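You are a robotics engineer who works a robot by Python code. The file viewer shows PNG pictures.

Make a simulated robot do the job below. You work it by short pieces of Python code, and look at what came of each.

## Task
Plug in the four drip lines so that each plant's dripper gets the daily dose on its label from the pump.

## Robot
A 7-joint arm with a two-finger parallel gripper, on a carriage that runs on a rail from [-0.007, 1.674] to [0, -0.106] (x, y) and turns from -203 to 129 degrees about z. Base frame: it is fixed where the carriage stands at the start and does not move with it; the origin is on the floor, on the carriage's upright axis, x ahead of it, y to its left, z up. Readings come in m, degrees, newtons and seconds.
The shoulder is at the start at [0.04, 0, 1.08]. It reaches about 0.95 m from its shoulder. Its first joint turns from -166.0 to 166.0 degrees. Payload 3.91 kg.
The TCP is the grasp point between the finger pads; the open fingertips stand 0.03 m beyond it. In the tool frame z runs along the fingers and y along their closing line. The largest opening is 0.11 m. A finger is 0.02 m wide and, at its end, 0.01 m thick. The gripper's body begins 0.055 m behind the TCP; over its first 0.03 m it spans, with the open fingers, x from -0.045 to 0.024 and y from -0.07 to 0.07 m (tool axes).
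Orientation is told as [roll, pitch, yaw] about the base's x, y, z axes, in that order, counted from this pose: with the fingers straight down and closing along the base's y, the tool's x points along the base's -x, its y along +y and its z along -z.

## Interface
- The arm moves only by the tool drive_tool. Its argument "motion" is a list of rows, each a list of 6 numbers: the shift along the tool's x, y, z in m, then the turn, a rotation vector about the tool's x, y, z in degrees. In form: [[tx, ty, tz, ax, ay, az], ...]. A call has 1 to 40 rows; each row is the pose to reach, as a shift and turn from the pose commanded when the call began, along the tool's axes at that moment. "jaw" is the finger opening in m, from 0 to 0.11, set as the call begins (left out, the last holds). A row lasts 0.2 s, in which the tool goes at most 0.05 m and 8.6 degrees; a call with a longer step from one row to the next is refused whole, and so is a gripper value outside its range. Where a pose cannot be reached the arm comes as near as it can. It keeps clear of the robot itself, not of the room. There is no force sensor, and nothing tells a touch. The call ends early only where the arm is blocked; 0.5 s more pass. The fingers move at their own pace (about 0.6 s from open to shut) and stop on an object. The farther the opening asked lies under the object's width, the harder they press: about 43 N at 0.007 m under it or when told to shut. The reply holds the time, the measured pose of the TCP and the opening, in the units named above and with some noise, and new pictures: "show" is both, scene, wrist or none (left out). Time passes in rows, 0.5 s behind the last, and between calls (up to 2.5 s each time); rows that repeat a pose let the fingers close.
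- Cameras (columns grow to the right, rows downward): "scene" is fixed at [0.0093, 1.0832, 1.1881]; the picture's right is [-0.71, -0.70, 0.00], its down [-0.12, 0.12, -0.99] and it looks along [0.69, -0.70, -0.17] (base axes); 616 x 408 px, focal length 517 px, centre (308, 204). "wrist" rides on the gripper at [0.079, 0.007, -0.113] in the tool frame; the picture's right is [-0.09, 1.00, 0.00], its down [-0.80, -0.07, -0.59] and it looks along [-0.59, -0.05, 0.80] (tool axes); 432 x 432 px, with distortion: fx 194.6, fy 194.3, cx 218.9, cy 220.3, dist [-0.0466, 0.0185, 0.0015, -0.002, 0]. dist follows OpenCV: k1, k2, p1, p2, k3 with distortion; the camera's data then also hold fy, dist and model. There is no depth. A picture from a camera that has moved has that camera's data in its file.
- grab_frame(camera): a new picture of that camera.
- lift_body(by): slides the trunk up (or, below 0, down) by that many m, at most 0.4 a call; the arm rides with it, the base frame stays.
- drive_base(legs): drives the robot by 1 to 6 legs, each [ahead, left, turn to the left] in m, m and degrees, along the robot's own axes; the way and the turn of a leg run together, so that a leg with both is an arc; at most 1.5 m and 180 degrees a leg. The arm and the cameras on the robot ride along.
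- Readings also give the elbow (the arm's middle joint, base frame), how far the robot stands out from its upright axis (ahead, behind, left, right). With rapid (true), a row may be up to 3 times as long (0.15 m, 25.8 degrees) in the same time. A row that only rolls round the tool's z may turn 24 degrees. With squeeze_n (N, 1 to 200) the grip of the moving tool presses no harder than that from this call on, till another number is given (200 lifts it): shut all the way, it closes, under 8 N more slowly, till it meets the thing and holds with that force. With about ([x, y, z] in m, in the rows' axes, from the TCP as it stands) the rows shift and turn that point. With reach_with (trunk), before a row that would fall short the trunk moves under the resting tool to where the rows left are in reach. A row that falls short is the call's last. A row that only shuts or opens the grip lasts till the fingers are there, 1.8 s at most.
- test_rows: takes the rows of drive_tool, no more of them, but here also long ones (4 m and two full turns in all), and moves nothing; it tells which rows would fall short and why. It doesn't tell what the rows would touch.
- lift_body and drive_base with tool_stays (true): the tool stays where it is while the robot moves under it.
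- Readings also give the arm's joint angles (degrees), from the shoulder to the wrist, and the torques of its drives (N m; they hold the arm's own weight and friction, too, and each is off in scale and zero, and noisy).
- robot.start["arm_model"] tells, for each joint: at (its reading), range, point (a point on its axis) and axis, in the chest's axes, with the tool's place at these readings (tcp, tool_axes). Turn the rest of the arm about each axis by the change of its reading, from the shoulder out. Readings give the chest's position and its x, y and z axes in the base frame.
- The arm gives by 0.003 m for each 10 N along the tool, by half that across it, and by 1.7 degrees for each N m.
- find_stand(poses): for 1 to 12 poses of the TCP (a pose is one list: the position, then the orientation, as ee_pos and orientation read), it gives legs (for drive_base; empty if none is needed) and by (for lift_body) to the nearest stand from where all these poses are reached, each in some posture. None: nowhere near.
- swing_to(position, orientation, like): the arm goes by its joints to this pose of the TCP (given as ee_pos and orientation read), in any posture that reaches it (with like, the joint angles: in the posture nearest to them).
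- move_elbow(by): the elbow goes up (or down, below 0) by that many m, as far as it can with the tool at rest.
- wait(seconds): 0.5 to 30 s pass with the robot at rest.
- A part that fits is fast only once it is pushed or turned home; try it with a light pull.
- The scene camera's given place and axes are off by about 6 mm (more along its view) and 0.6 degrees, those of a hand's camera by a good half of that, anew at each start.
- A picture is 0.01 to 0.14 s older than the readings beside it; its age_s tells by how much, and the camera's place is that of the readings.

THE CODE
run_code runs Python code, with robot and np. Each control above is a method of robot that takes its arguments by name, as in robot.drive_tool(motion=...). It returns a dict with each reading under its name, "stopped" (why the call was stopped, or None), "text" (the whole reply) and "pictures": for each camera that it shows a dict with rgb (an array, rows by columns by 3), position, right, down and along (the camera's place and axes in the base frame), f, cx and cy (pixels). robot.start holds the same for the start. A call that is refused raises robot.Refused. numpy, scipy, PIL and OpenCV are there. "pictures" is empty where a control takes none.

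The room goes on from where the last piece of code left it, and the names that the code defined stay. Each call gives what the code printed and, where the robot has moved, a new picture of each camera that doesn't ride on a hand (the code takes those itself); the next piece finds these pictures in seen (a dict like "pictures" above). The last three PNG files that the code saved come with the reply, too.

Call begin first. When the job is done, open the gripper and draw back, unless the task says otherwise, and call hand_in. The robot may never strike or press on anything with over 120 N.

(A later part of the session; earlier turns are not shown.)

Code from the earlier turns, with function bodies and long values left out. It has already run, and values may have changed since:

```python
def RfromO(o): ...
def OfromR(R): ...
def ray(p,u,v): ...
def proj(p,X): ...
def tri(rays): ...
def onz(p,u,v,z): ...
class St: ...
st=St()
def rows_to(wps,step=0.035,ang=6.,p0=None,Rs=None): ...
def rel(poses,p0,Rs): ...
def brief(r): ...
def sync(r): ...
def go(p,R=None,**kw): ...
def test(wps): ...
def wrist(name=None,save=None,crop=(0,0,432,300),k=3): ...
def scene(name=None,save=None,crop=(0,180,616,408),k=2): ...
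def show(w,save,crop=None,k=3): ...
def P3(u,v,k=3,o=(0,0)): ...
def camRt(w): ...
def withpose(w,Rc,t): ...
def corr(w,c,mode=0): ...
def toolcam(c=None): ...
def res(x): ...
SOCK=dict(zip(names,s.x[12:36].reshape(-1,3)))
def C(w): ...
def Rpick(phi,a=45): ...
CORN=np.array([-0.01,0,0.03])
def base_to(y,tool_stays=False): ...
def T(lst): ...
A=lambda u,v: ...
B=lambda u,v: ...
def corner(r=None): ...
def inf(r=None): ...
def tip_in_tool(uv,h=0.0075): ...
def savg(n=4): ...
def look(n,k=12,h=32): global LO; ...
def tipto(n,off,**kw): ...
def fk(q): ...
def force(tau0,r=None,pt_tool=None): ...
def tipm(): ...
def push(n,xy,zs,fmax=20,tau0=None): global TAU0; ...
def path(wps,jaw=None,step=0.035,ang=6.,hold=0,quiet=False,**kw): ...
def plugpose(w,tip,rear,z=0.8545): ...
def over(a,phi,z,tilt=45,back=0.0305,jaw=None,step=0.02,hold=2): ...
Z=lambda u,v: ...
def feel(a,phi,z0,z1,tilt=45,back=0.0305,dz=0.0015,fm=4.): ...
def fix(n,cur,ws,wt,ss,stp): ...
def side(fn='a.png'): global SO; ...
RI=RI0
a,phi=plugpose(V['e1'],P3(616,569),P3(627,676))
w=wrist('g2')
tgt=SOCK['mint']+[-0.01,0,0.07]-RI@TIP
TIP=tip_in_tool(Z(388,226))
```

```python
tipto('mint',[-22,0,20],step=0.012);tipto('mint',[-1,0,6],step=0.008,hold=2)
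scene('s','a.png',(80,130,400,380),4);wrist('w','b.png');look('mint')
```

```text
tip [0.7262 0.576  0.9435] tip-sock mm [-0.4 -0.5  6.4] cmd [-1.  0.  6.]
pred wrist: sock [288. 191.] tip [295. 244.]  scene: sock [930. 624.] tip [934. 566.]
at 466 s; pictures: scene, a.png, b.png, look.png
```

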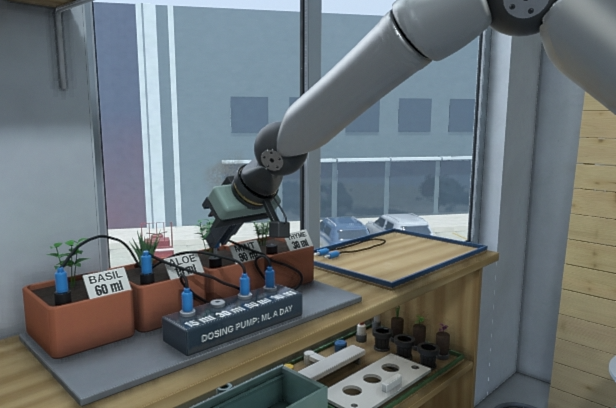

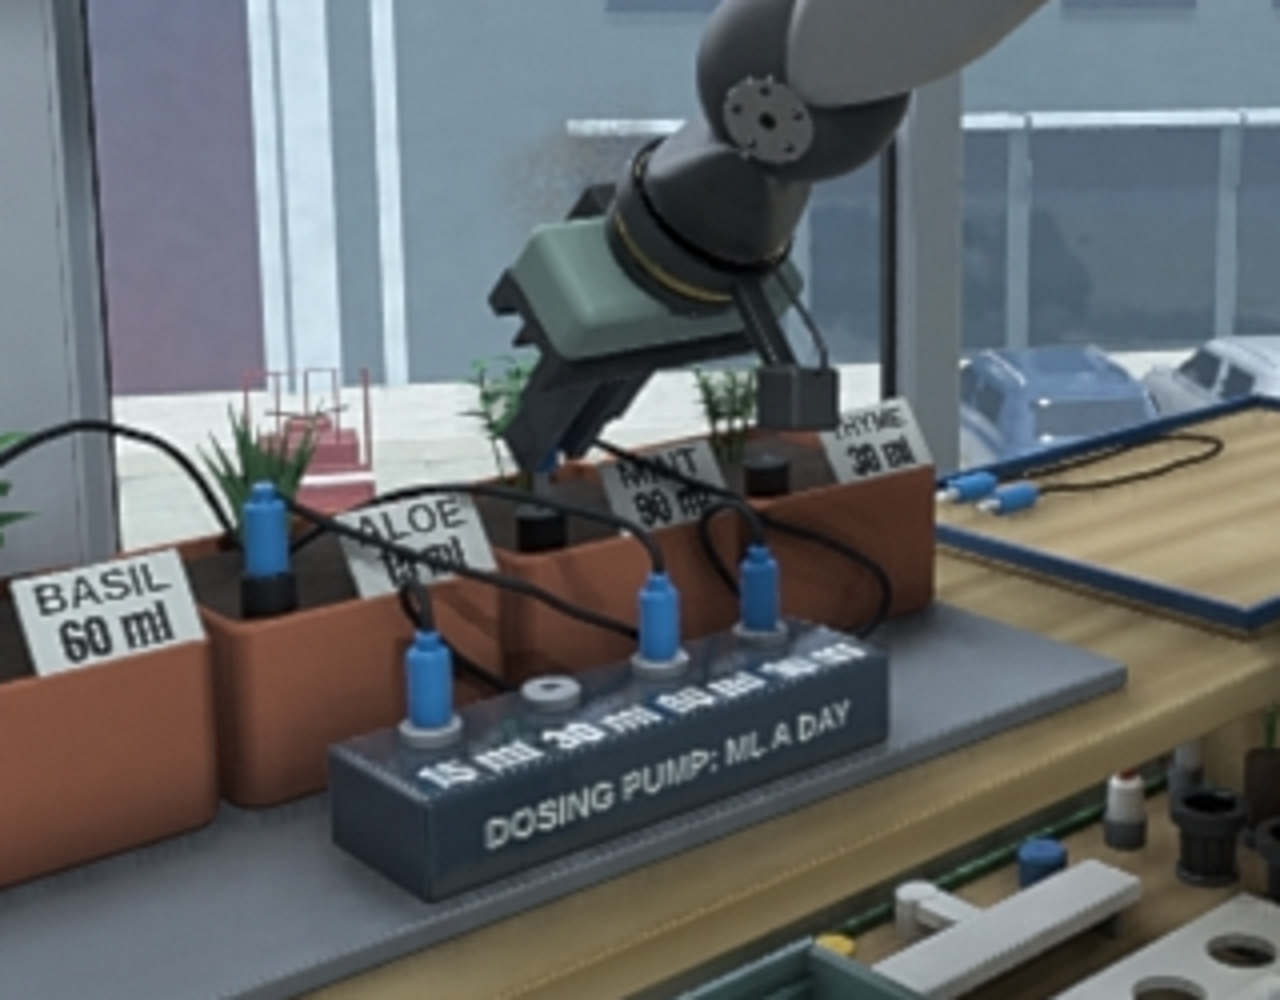

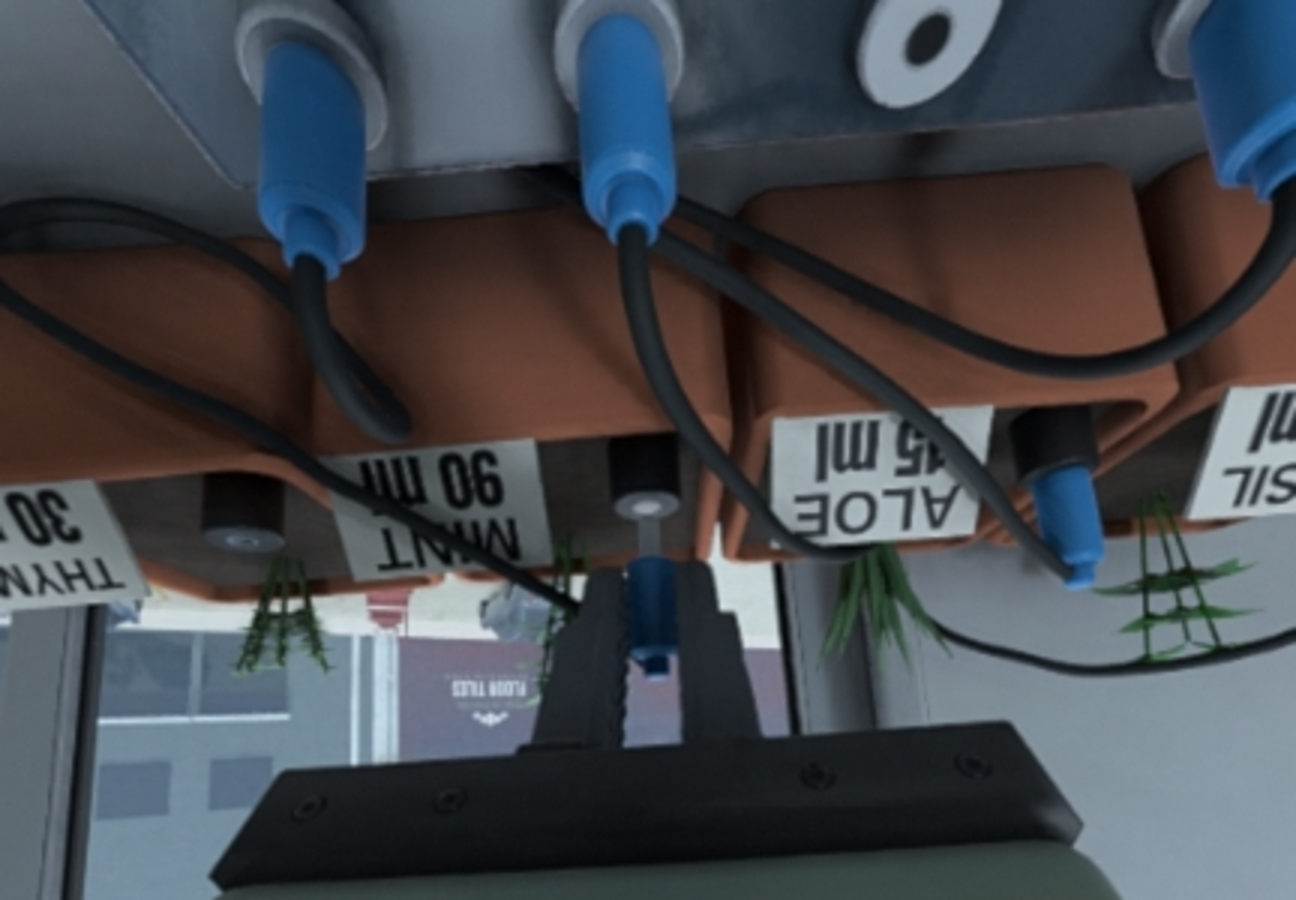

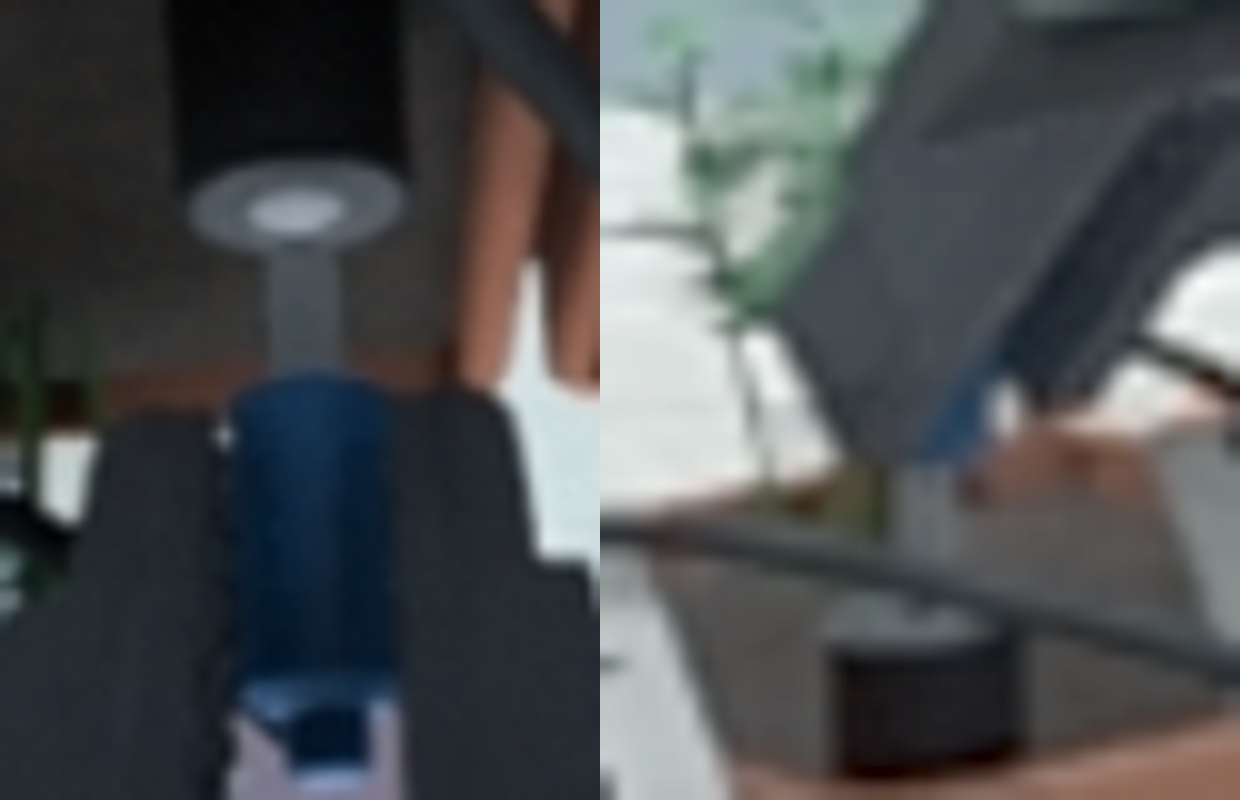

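```python
xy=fix('mint',(-1,0),297,301,925,924)
tipto('mint',[xy[0],xy[1],3],hold=1)
push('mint',xy,[1,-1,-3,-5,-7],fmax=7);look('mint')
```

```text
err -0.3 0.34
1 tip [-0.5  0.5  2.4] F [ 0.4  0.2 -0.1] [0.2, -45.1, -0.2] 0.0132
-1 tip [-0.8 -0.2  0.9] F [2.1 0.1 2.2] [0.2, -45.2, 0.0] 0.0132
-3 tip [-1.3 -1.   0.3] F [5.2 1.9 3.8] [0.4, -45.5, -0.2] 0.0132
-5 tip [-1.1 -1.   0.1] F [5.4 2.2 6. ] [0.4, -45.6, -0.1] 0.0132
-7 tip [-0.7 -0.4 -4.6] F [5.5 2.2 2.4] [0.3, -45.3, -0.1] 0.0132
tip [0.7259 0.5762 0.9326] tip-sock mm [-0.7 -0.4 -4.6] cmd [-0.7 -0.3 -7. ]
pred wrist: sock [297. 295.] tip [295. 244.]  scene: sock [930. 624.] tip [938. 666.]
at 469 s; pictures: scene, look.png
```

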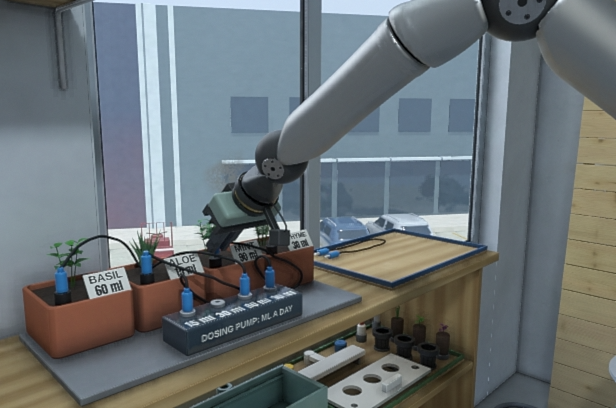

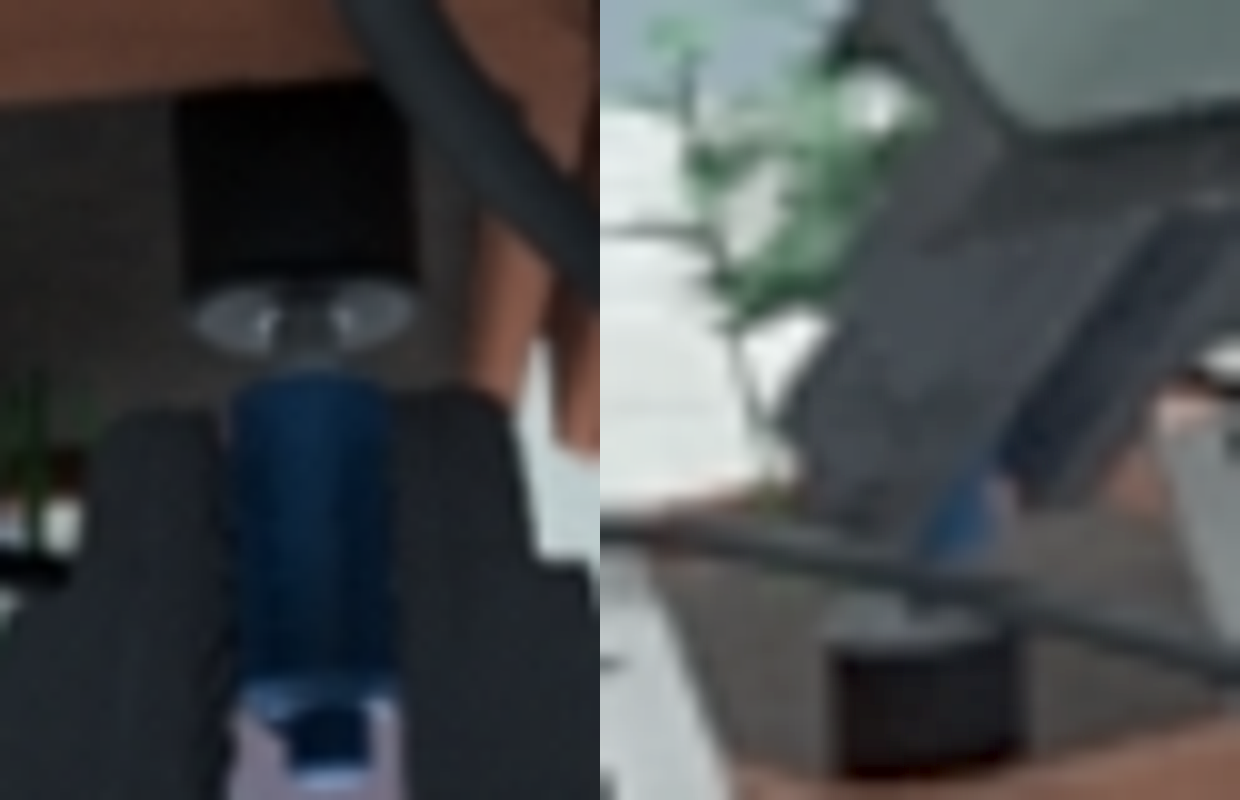

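```python
xy=(0.3,0.2)
push('mint',xy,[-9,-11,-13,-15,-17,-19,-21,-23],fmax=17,tau0=1);look('mint')
push('mint',xy,[-17,-12,-9,-14,-20,-13],fmax=25,tau0=1)
```

```text
-9 tip [ 0.9  0.4 -5.7] F [2.  0.5 3.7] [0.2, -45.2, -0.1] 0.0132
-11 tip [-1.3  0.3 -7.3] F [2.7 0.3 5.1] [0.2, -45.3, -0.1] 0.0132
-13 tip [-0.8  0.4 -7.7] F [2.9 0.6 6.5] [0.2, -45.5, -0.1] 0.0132
-15 tip [ 0.6  0.7 -7.4] F [2.5 0.2 9.1] [0.3, -45.6, -0.1] 0.0132
-17 tip [ -0.7   0.9 -12. ] F [ 2.4 -0.   7.6] [0.2, -45.4, -0.2] 0.0132
-19 tip [  0.1  -0.3 -13. ] F [2.5 0.1 8.8] [0.2, -45.4, -0.2] 0.0132
-21 tip [  0.2  -0.3 -13. ] F [ 3.1  1.1 11.4] [0.2, -45.7, -0.1] 0.0132
-23 tip [  0.3  -0.2 -13. ] F [ 5.1  0.6 15.1] [0.4, -45.9, -0.1] 0.0132
tip [0.7269 0.5763 0.9241] tip-sock mm [  0.3  -0.2 -13. ] cmd [  0.3   0.2 -23. ]
pred wrist: sock [306. 372.] tip [295. 244.]  scene: sock [930. 624.] tip [933. 740.]
-17 tip [  0.2  -0.3 -13. ] F [2.6 0.3 6.2] [0.1, -45.4, 0.1] 0.0132
-12 tip [  0.   -0.3 -13. ] F [-0.2  0.7 -1.6] [0.1, -44.8, -0.1] 0.0132
-9 tip [  0.9  -0.5 -10.5] F [-4.4 -0.2 -8.3] [0.1, -44.6, -0.1] 0.0132
-14 tip [  0.9  -0.5 -10.3] F [-3.6 -1.1 -1. ] [0.2, -44.9, -0.2] 0.0132
-20 tip [  0.2   0.  -11.5] F [-3.  -0.8  7. ] [0.4, -45.5, -0.1] 0.0132
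-13 tip [  0.1  -0.1 -11.6] F [-4.8  0.1 -4.4] [0.1, -44.7, -0.1] 0.0132
at 478 s; pictures: scene, look.png
```

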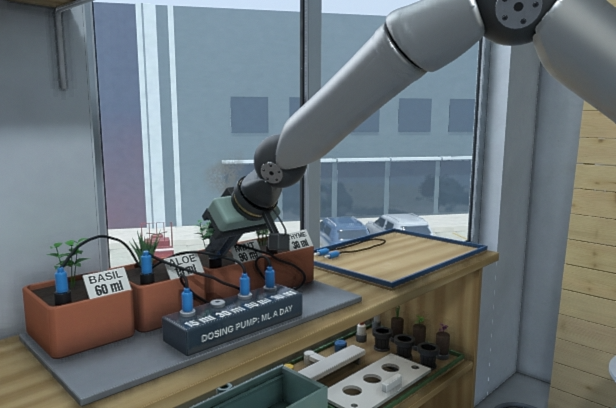

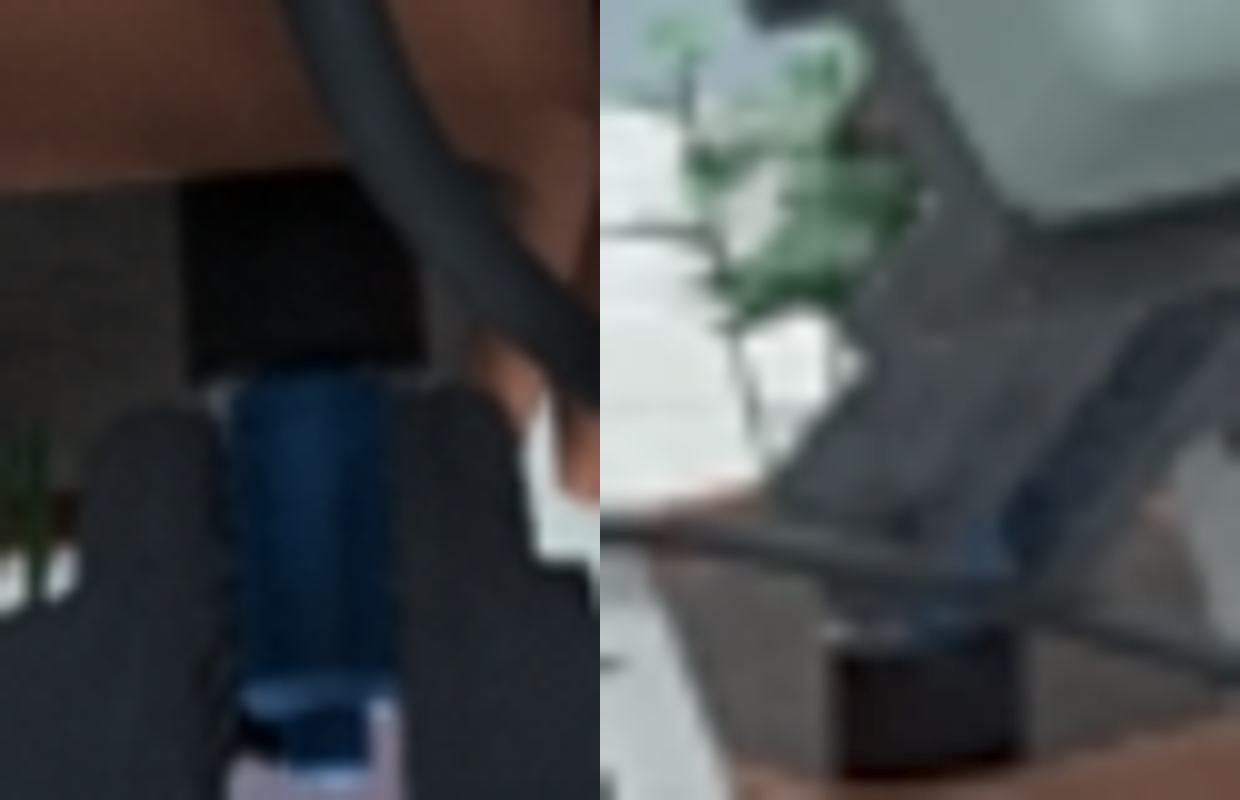

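```python
push('mint',xy,[-18,-22,-25,-19,-14.5],fmax=25,tau0=1);look('mint')
go(st.p,RI,jaw=0.025,hold=2)
go(st.p+np.array([-0.02,0,0.03]),RI,step=0.008)
go(st.p+np.array([-0.02,0,0.03]),RI,step=0.008)
wrist('w','a.png')
path([([0.62,0.50,1.10],RI),([0.60,0.42,1.10],RfromO([0,0,-45]))])
scene('s','b.png',(0,180,330,380),4)
```

```text
-18 tip [  0.1   0.  -11.5] F [-2.8 -0.9  1.8] [0.3, -45.1, -0.1] 0.0132
-22 tip [  0.2  -0.  -11.6] F [-0.8 -1.3  9.1] [0.2, -45.6, -0.1] 0.0132
-25 tip [  0.2   0.  -11.6] F [ 0.1 -1.2 14.3] [0.3, -45.9, -0.1] 0.0132
-19 tip [  0.2   0.1 -11.6] F [-2.1 -1.4  5.3] [0.2, -45.5, -0.1] 0.0132
-14.5 tip [  0.1  -0.  -11.6] F [ 0.3 -0.3  2.7] [0.1, -45.1, -0.1] 0.0132
tip [0.7267 0.5765 0.9255] tip-sock mm [  0.1  -0.  -11.6] cmd [  0.3   0.2 -14.5]
pred wrist: sock [293. 367.] tip [295. 244.]  scene: sock [930. 624.] tip [933. 729.]
t 483.1 pos [0.7064, 0.5758, 0.9698] ori [0.1, -45.1, -0.2] w 0.0251 q [-49.1, 49.5, -32.9, 86.7, 1.9, 9.4, 33.6] stop None
t 484.6 pos [0.686, 0.5759, 0.9977] ori [0.2, -45.3, 0.0] w 0.0251 q [-52.0, 45.1, -35.0, 90.4, 1.3, 10.5, 33.5] stop None
t 486.2 pos [0.6661, 0.5762, 1.0295] ori [0.2, -45.3, 0.0] w 0.0251 q [-55.7, 40.7, -37.6, 93.7, 0.5, 12.2, 33.8] stop None
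t 489.7 pos [0.6, 0.4205, 1.1023] ori [-0.1, 0.1, -45.1] w 0.0251 q [-35.0, 34.0, -36.0, 79.6, 20.1, 73.1, 43.0] stop None
at 490 s; pictures: scene, look.png, a.png, b.png
```

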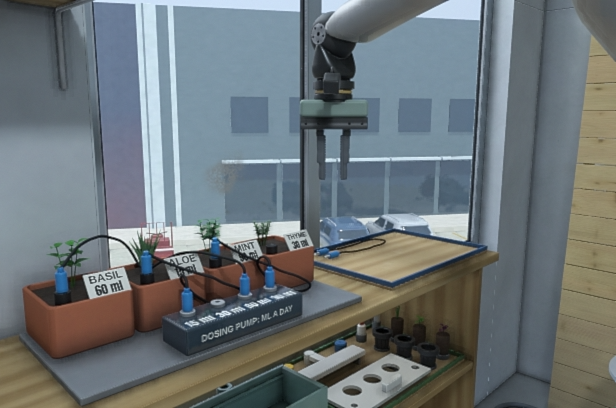

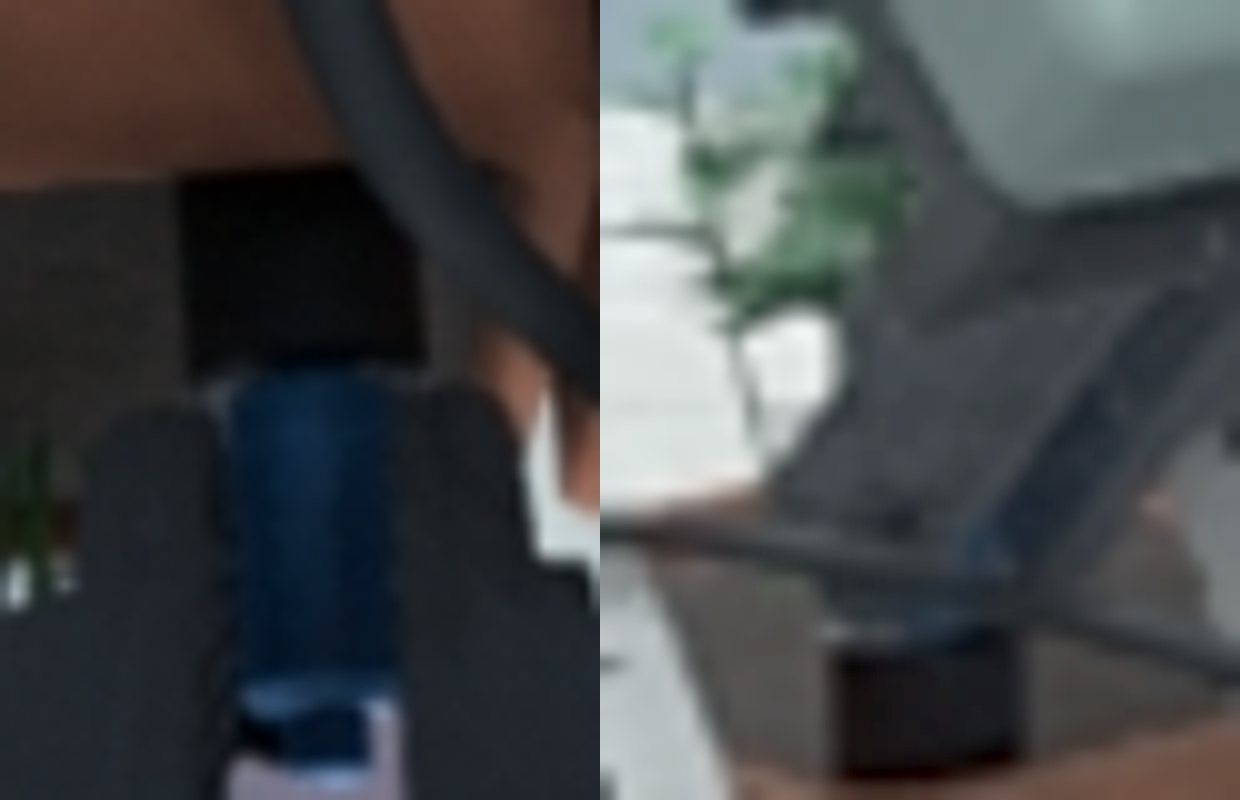

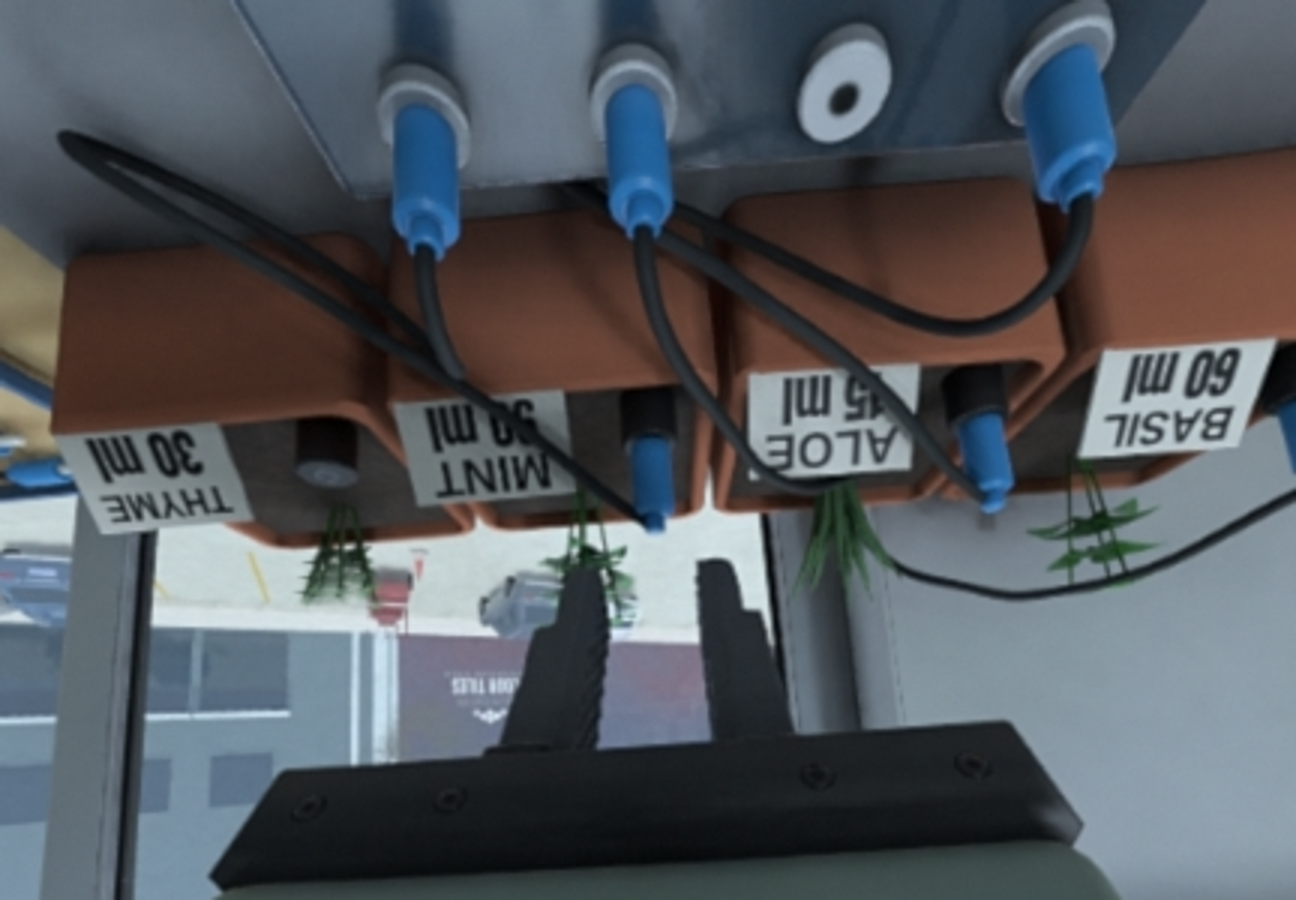

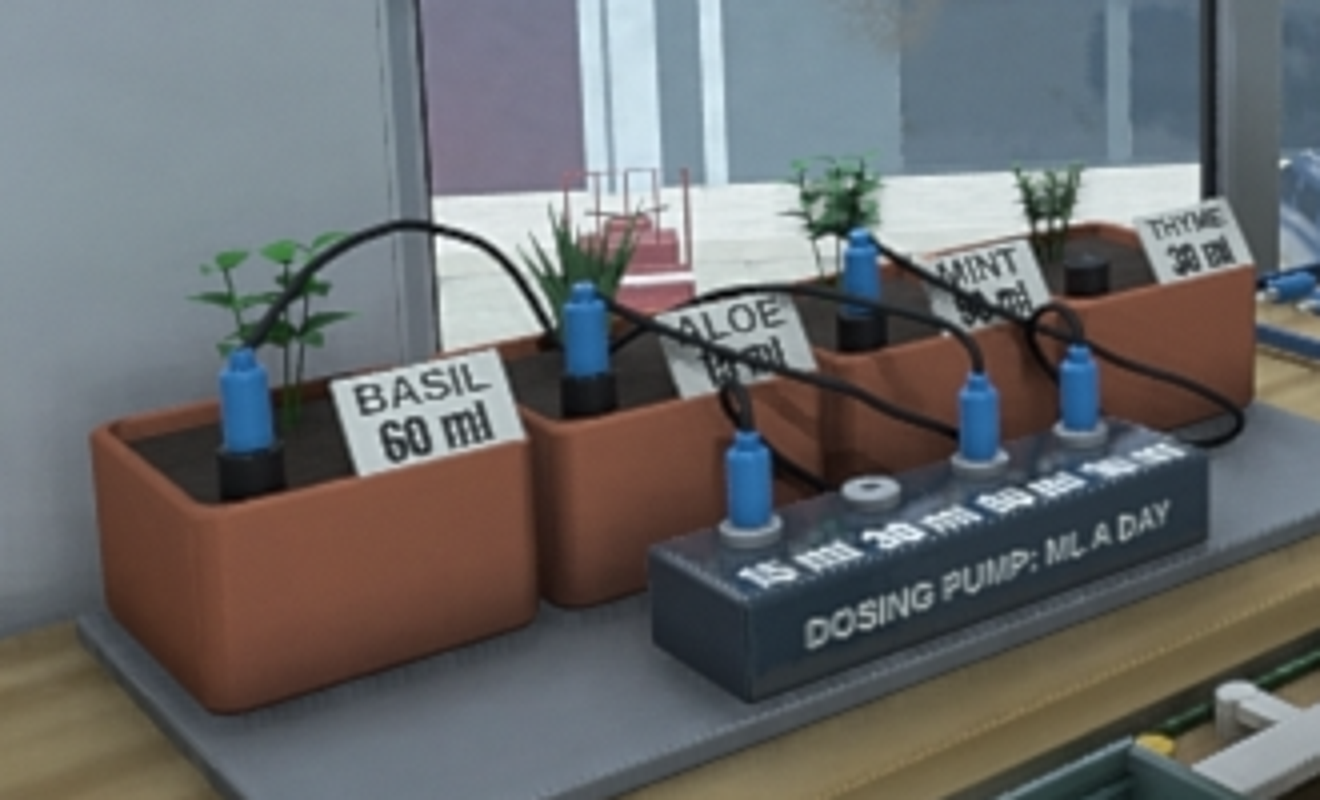

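```python
base_to(0.03)
go([0.68,0.19,1.00],RfromO([0,15,-90]),jaw=0.024)
R=Rpick(80);c=np.array([0.801,0.188,0])
r=test([(c+[0,0,0.89]-R@CORN,R),(c+[0,0,0.846]-R@CORN,R)])
if 'every row' in r['text']:
    go(c+[0,0,0.90]-R@CORN,R,step=0.02);go(c+[0,0,0.868]-R@CORN,R,step=0.008,hold=2);inf()
    w=wrist('h1');show(w,'a.png',(160,140,280,260),7);show(w,'b.png')
```

```text
t 491.8 pos [0.6008, 0.1516, 1.1016] ori [-0.1, 0.1, -45.1] w 0.0251 q [-35.0, 33.9, -36.0, 79.6, 20.1, 73.0, 42.9] stop None
[-0.0013, 0.0374, 0.3] [-0.0014, 0.0344, 1.0813]
t 493.8 pos [0.68, 0.1905, 1.0008] ori [-0.2, 15.1, -90.0] w 0.0236 q [-26.4, 51.3, -33.1, 66.7, 42.8, 71.8, 78.8] stop None
every row is in reach
t 495.7 pos [0.7975, 0.175, 0.9317] ori [0.1, 44.8, -99.8] w 0.0236 q [-4.2, 75.9, -17.0, 31.3, 63.8, 75.2, 82.1] stop None
t 497.8 pos [0.7986, 0.1745, 0.8968] ori [0.1, 44.8, -99.8] w 0.0236 q [-3.8, 79.0, -16.2, 30.0, 63.8, 73.6, 80.9] stop None
corner [0.801  0.1883 0.8685] dev mm [0.1 0.4 0.5] ori [0.1, 44.8, -99.8] w 0.0236 tau [0.75, -23.1, -1.13, -11.98, 0.92, 0.15, 0.13]
at 498 s; pictures: scene, a.png, b.png
```

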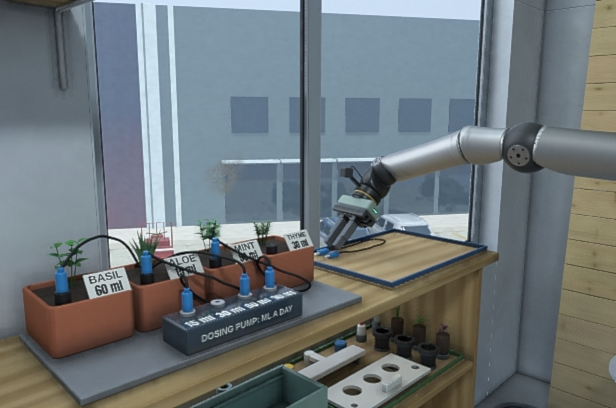

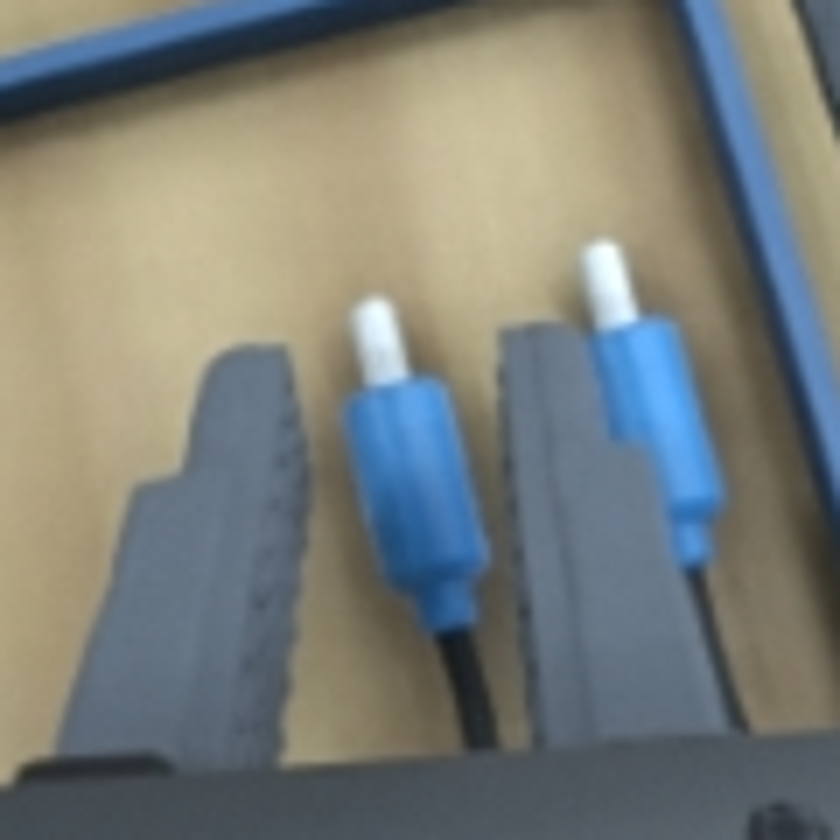

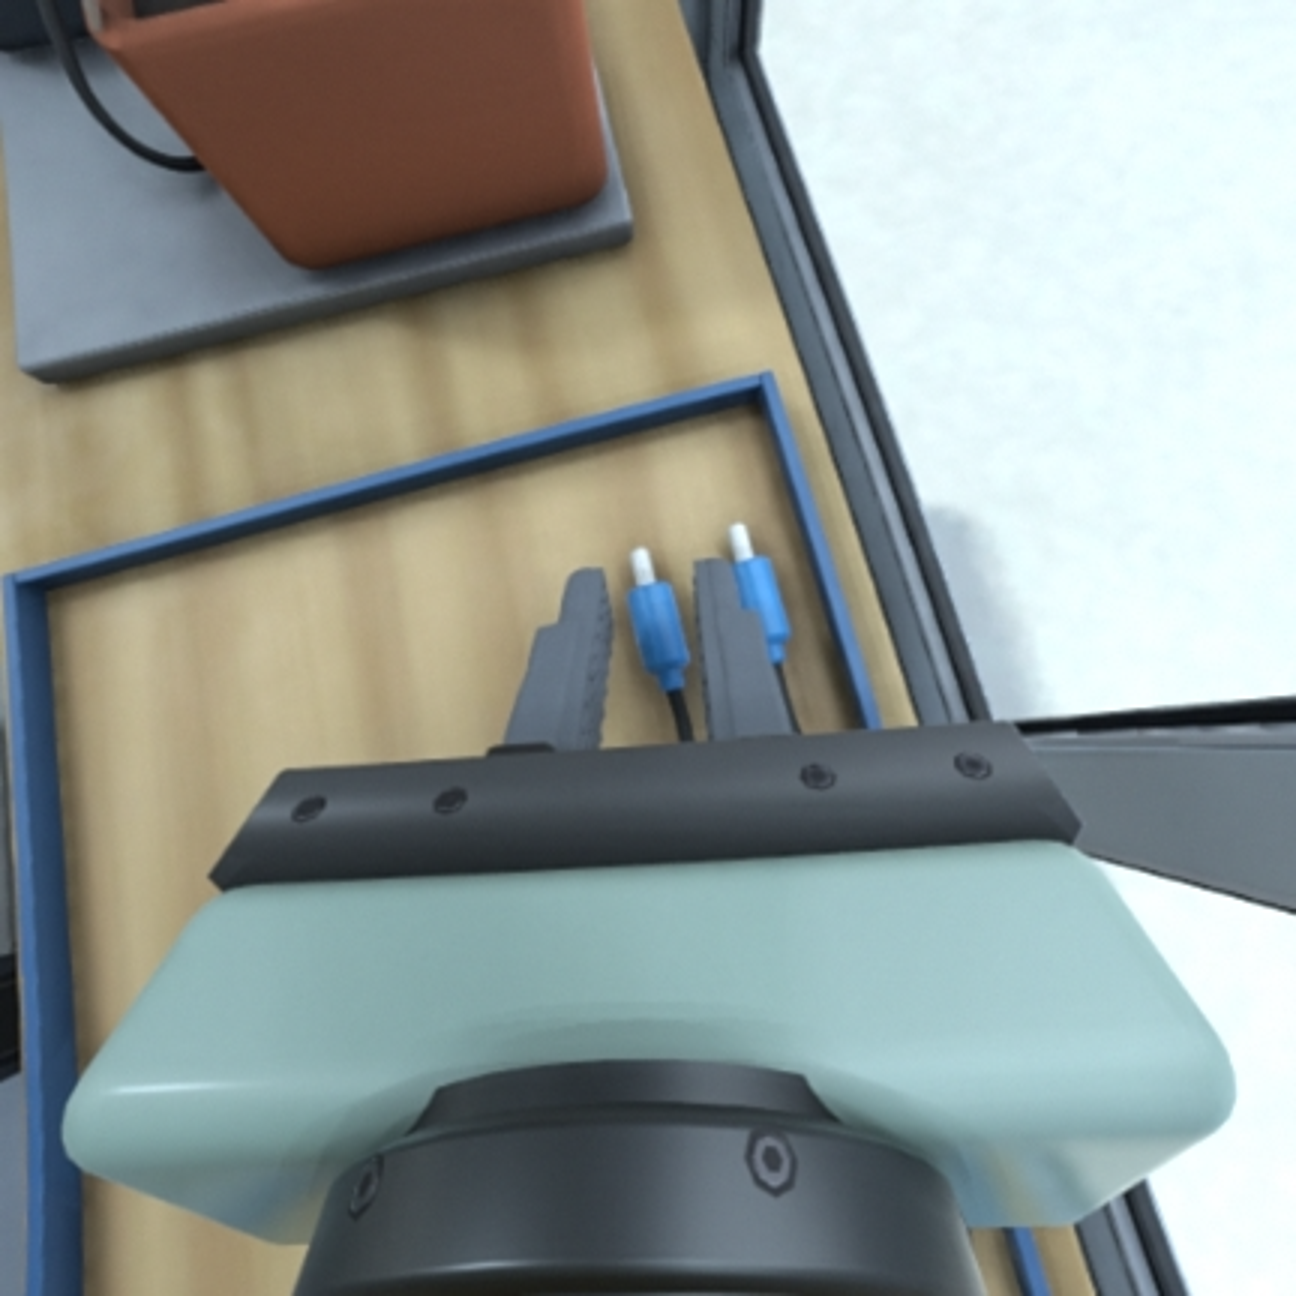

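```python
t0=np.array(st.last['joint torques'])
for z in (0.860,0.856,0.852,0.849,0.847):
    go(c+[0.0003,0,z]-R@CORN,R,step=0.008,hold=1,quiet=True);F=force(t0,pt_tool=CORN);print(z,corner(),F.round(1))
    if F[2]>4: break
w=wrist('h2');show(w,'a.png',(160,140,280,260),7)
go(st.p,st.R,jaw=0.0,hold=4,quiet=True);inf()
go(st.p+[-0.005,0,0.03],st.R,step=0.01,quiet=True);inf()
w=wrist('h3');show(w,'b.png',(160,140,280,260),7)
```

```text
0.86 [0.8009 0.188  0.8604] [-0.4 -0.5  0.3]
0.856 [0.8013 0.1882 0.8554] [-0.4 -0.  -0.5]
0.852 [0.8002 0.1894 0.8526] [-0.   0.   0.1]
0.849 [0.8015 0.1884 0.8511] [-0.3 -0.4  0. ]
0.847 [0.8007 0.1902 0.8481] [ 0.1  0.1 -0.2]
corner [0.8009 0.1893 0.8484] dev mm [-0.4  1.2  1.4] ori [0.2, 45.1, -99.8] w 0.0134 tau [0.38, -21.26, -1.16, -10.52, 0.41, 0.38, 0.12]
corner [0.7974 0.189  0.8796] dev mm [1.2 1.  2.6] ori [0.1, 44.9, -99.7] w 0.0134 tau [1.07, -22.88, -1.02, -12.43, 1.0, 0.35, 0.19]
at 503 s; pictures: scene, a.png, b.png
```

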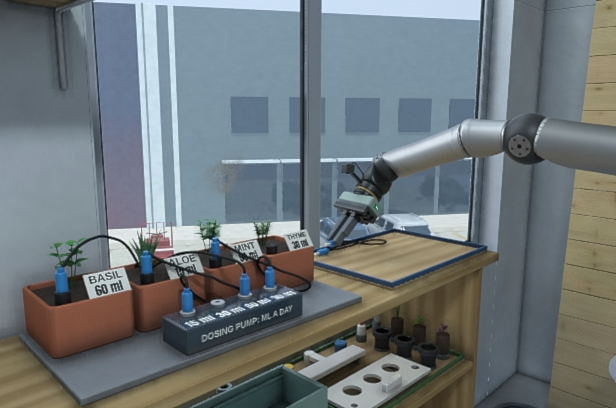

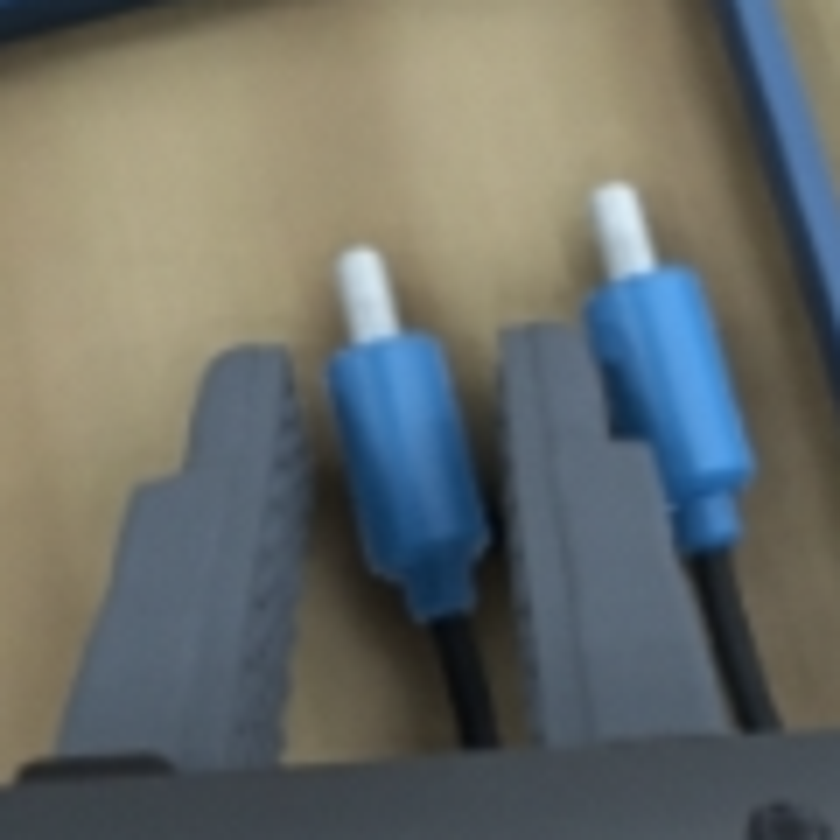

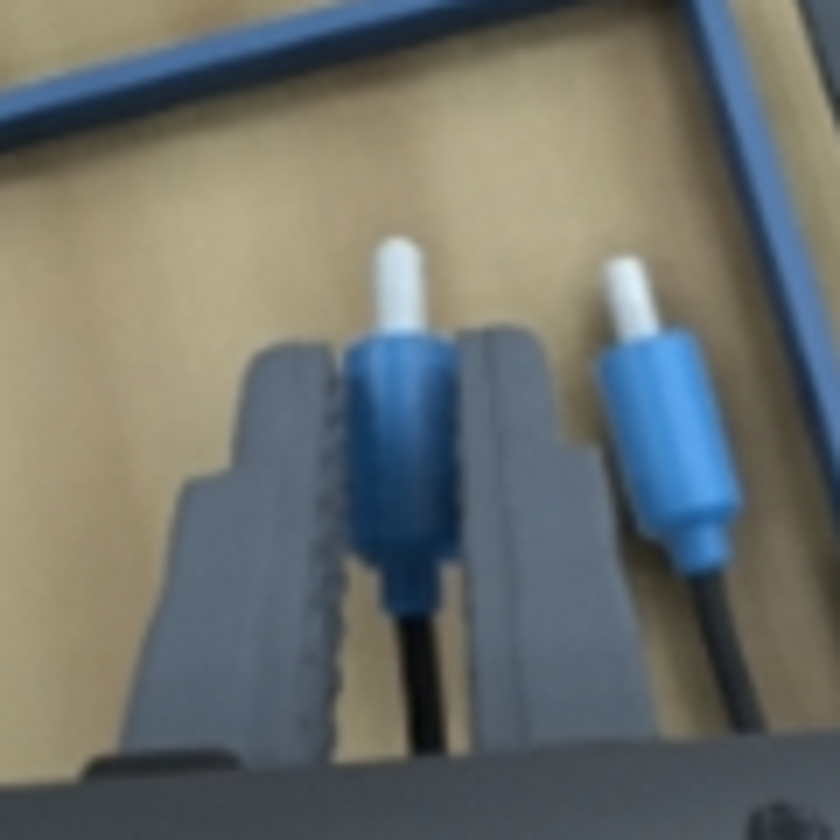

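```python
TIP=tip_in_tool(Z(398,238));print(TIP)
path([([0.77,0.16,0.97],st.R),([0.72,0.15,1.05],RfromO([0,20,-95])),([0.68,0.15,1.10],RfromO([0,-10,-60])),([0.68,0.15,1.15],RI)],step=0.02,ang=5)
scene('s','a.png',(250,20,520,330),3)
path([([0.69,0.15,1.23],RI),([0.68,0.14,1.30],RI)],step=0.01,hold=5)
scene('s','b.png',(250,20,520,330),3);wrist('w','c.png')
```

```text
[0.0162 0.0008 0.0456]
t 510.7 pos [0.6803, 0.1505, 1.1514] ori [0.0, -45.2, -0.1] w 0.0134 q [-36.7, 23.2, -30.4, 95.9, 6.0, 19.4, 8.5] stop None
t 516.1 pos [0.6817, 0.14, 1.301] ori [-0.1, -44.9, 0.1] w 0.0134 q [-34.5, 18.6, -30.5, 77.5, 4.1, 41.6, 7.2] stop None
at 517 s; pictures: scene, a.png, b.png, c.png
```

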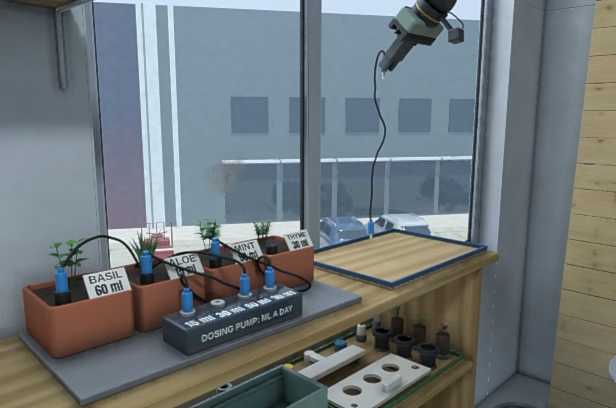

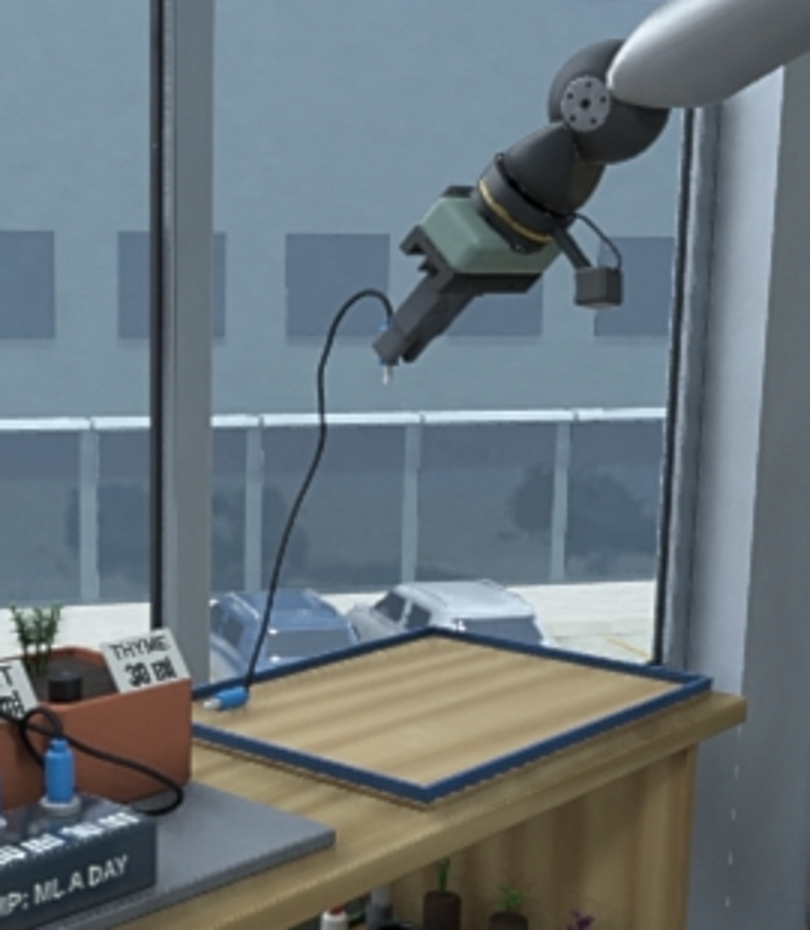

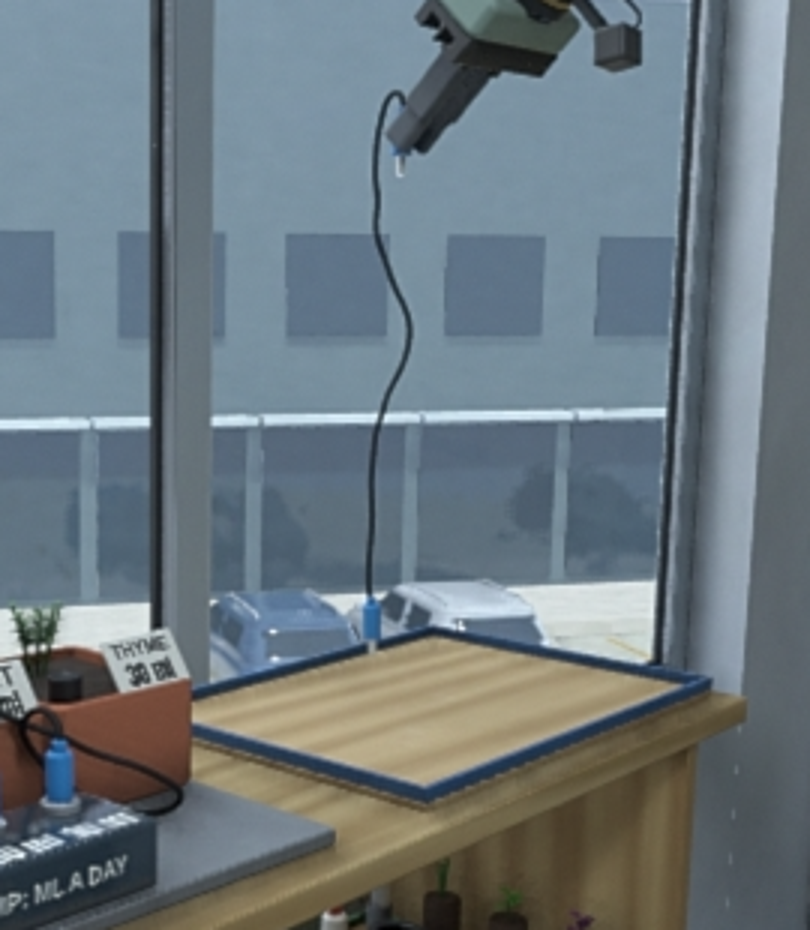

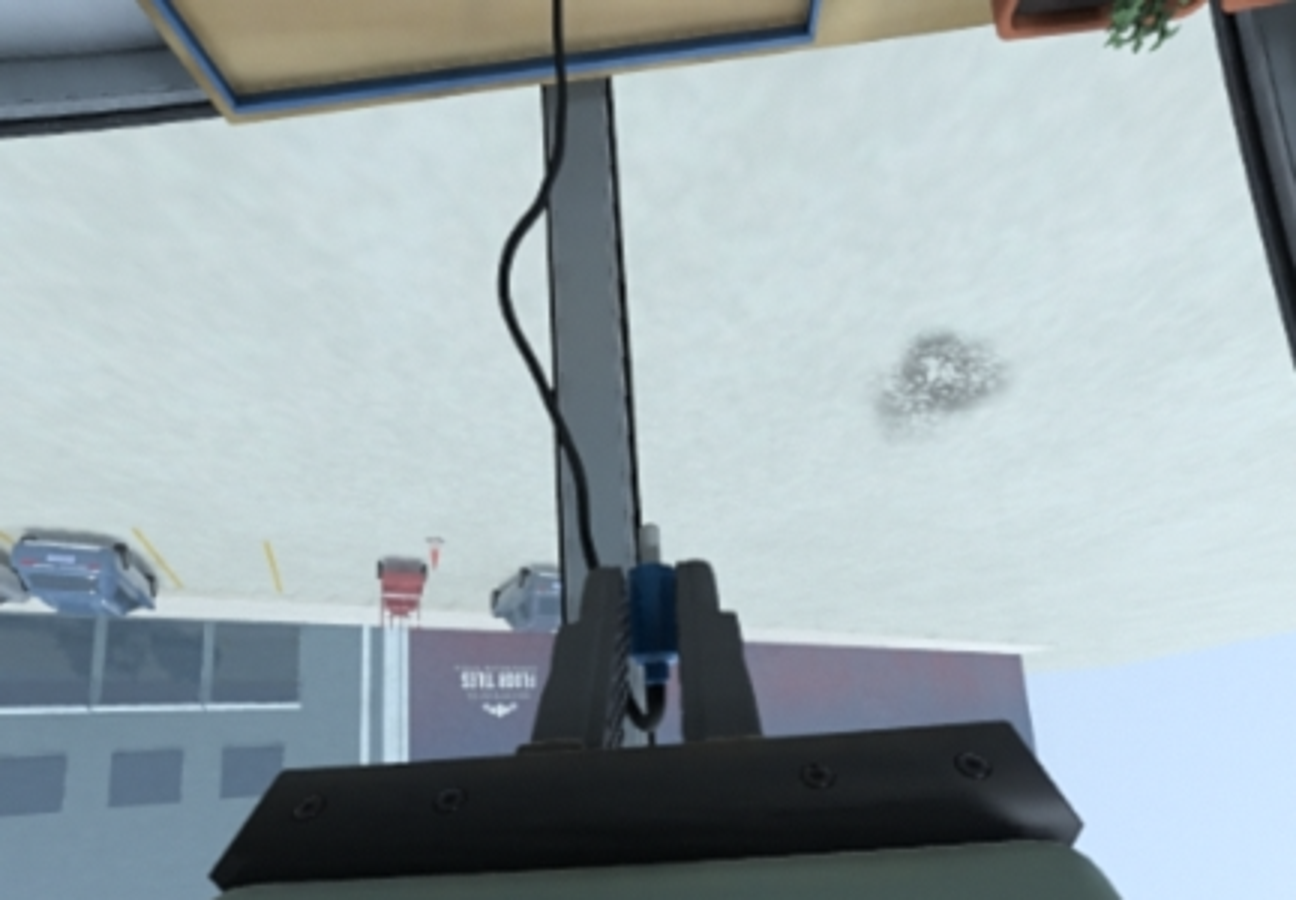

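```python
path([([0.60,0.14,1.31],RI)],step=0.01,hold=3)
base_to(0.20)
path([([0.595,0.315,1.29],RI)],step=0.008,hold=8)
scene('s','a.png',(200,20,520,340),3)
path([([0.59,0.325,1.258],RI),([0.575,0.44,1.225],RI),([0.555,0.55,1.15],RI)],step=0.012)
scene('s','b.png',(130,60,450,370),3)
path([([0.535,0.64,1.05],RI),([0.53,0.67,0.985],RI)],step=0.012)
wrist('w','c.png')
```

```text
t 520.6 pos [0.6009, 0.1409, 1.3111] ori [-0.1, -44.9, 0.1] w 0.0134 q [-44.3, 5.0, -32.3, 91.9, -10.3, 40.2, 18.4] stop None
t 522.4 pos [0.5998, 0.3081, 1.3119] ori [-0.1, -44.9, 0.1] w 0.0134 q [-44.3, 5.0, -32.3, 91.9, -10.3, 40.1, 18.4] stop None
[-0.0004, 0.2, -0.0] [0.0003, 0.2004, 1.082]
t 525.8 pos [0.5945, 0.3152, 1.2882] ori [-0.1, -44.9, 0.2] w 0.0133 q [-45.2, 4.7, -32.0, 95.9, -12.8, 36.9, 21.5] stop None
t 532.2 pos [0.5553, 0.5489, 1.1466] ori [-0.2, -45.1, 0.2] w 0.0133 q [-65.7, 23.1, -29.2, 96.2, -33.7, 32.6, 65.8] stop None
t 536.7 pos [0.53, 0.6707, 0.9831] ori [-0.1, -45.1, 0.1] w 0.0133 q [-75.1, 47.1, -32.6, 88.4, -31.7, 26.1, 83.1] stop None
at 537 s; pictures: scene, a.png, b.png, c.png
```

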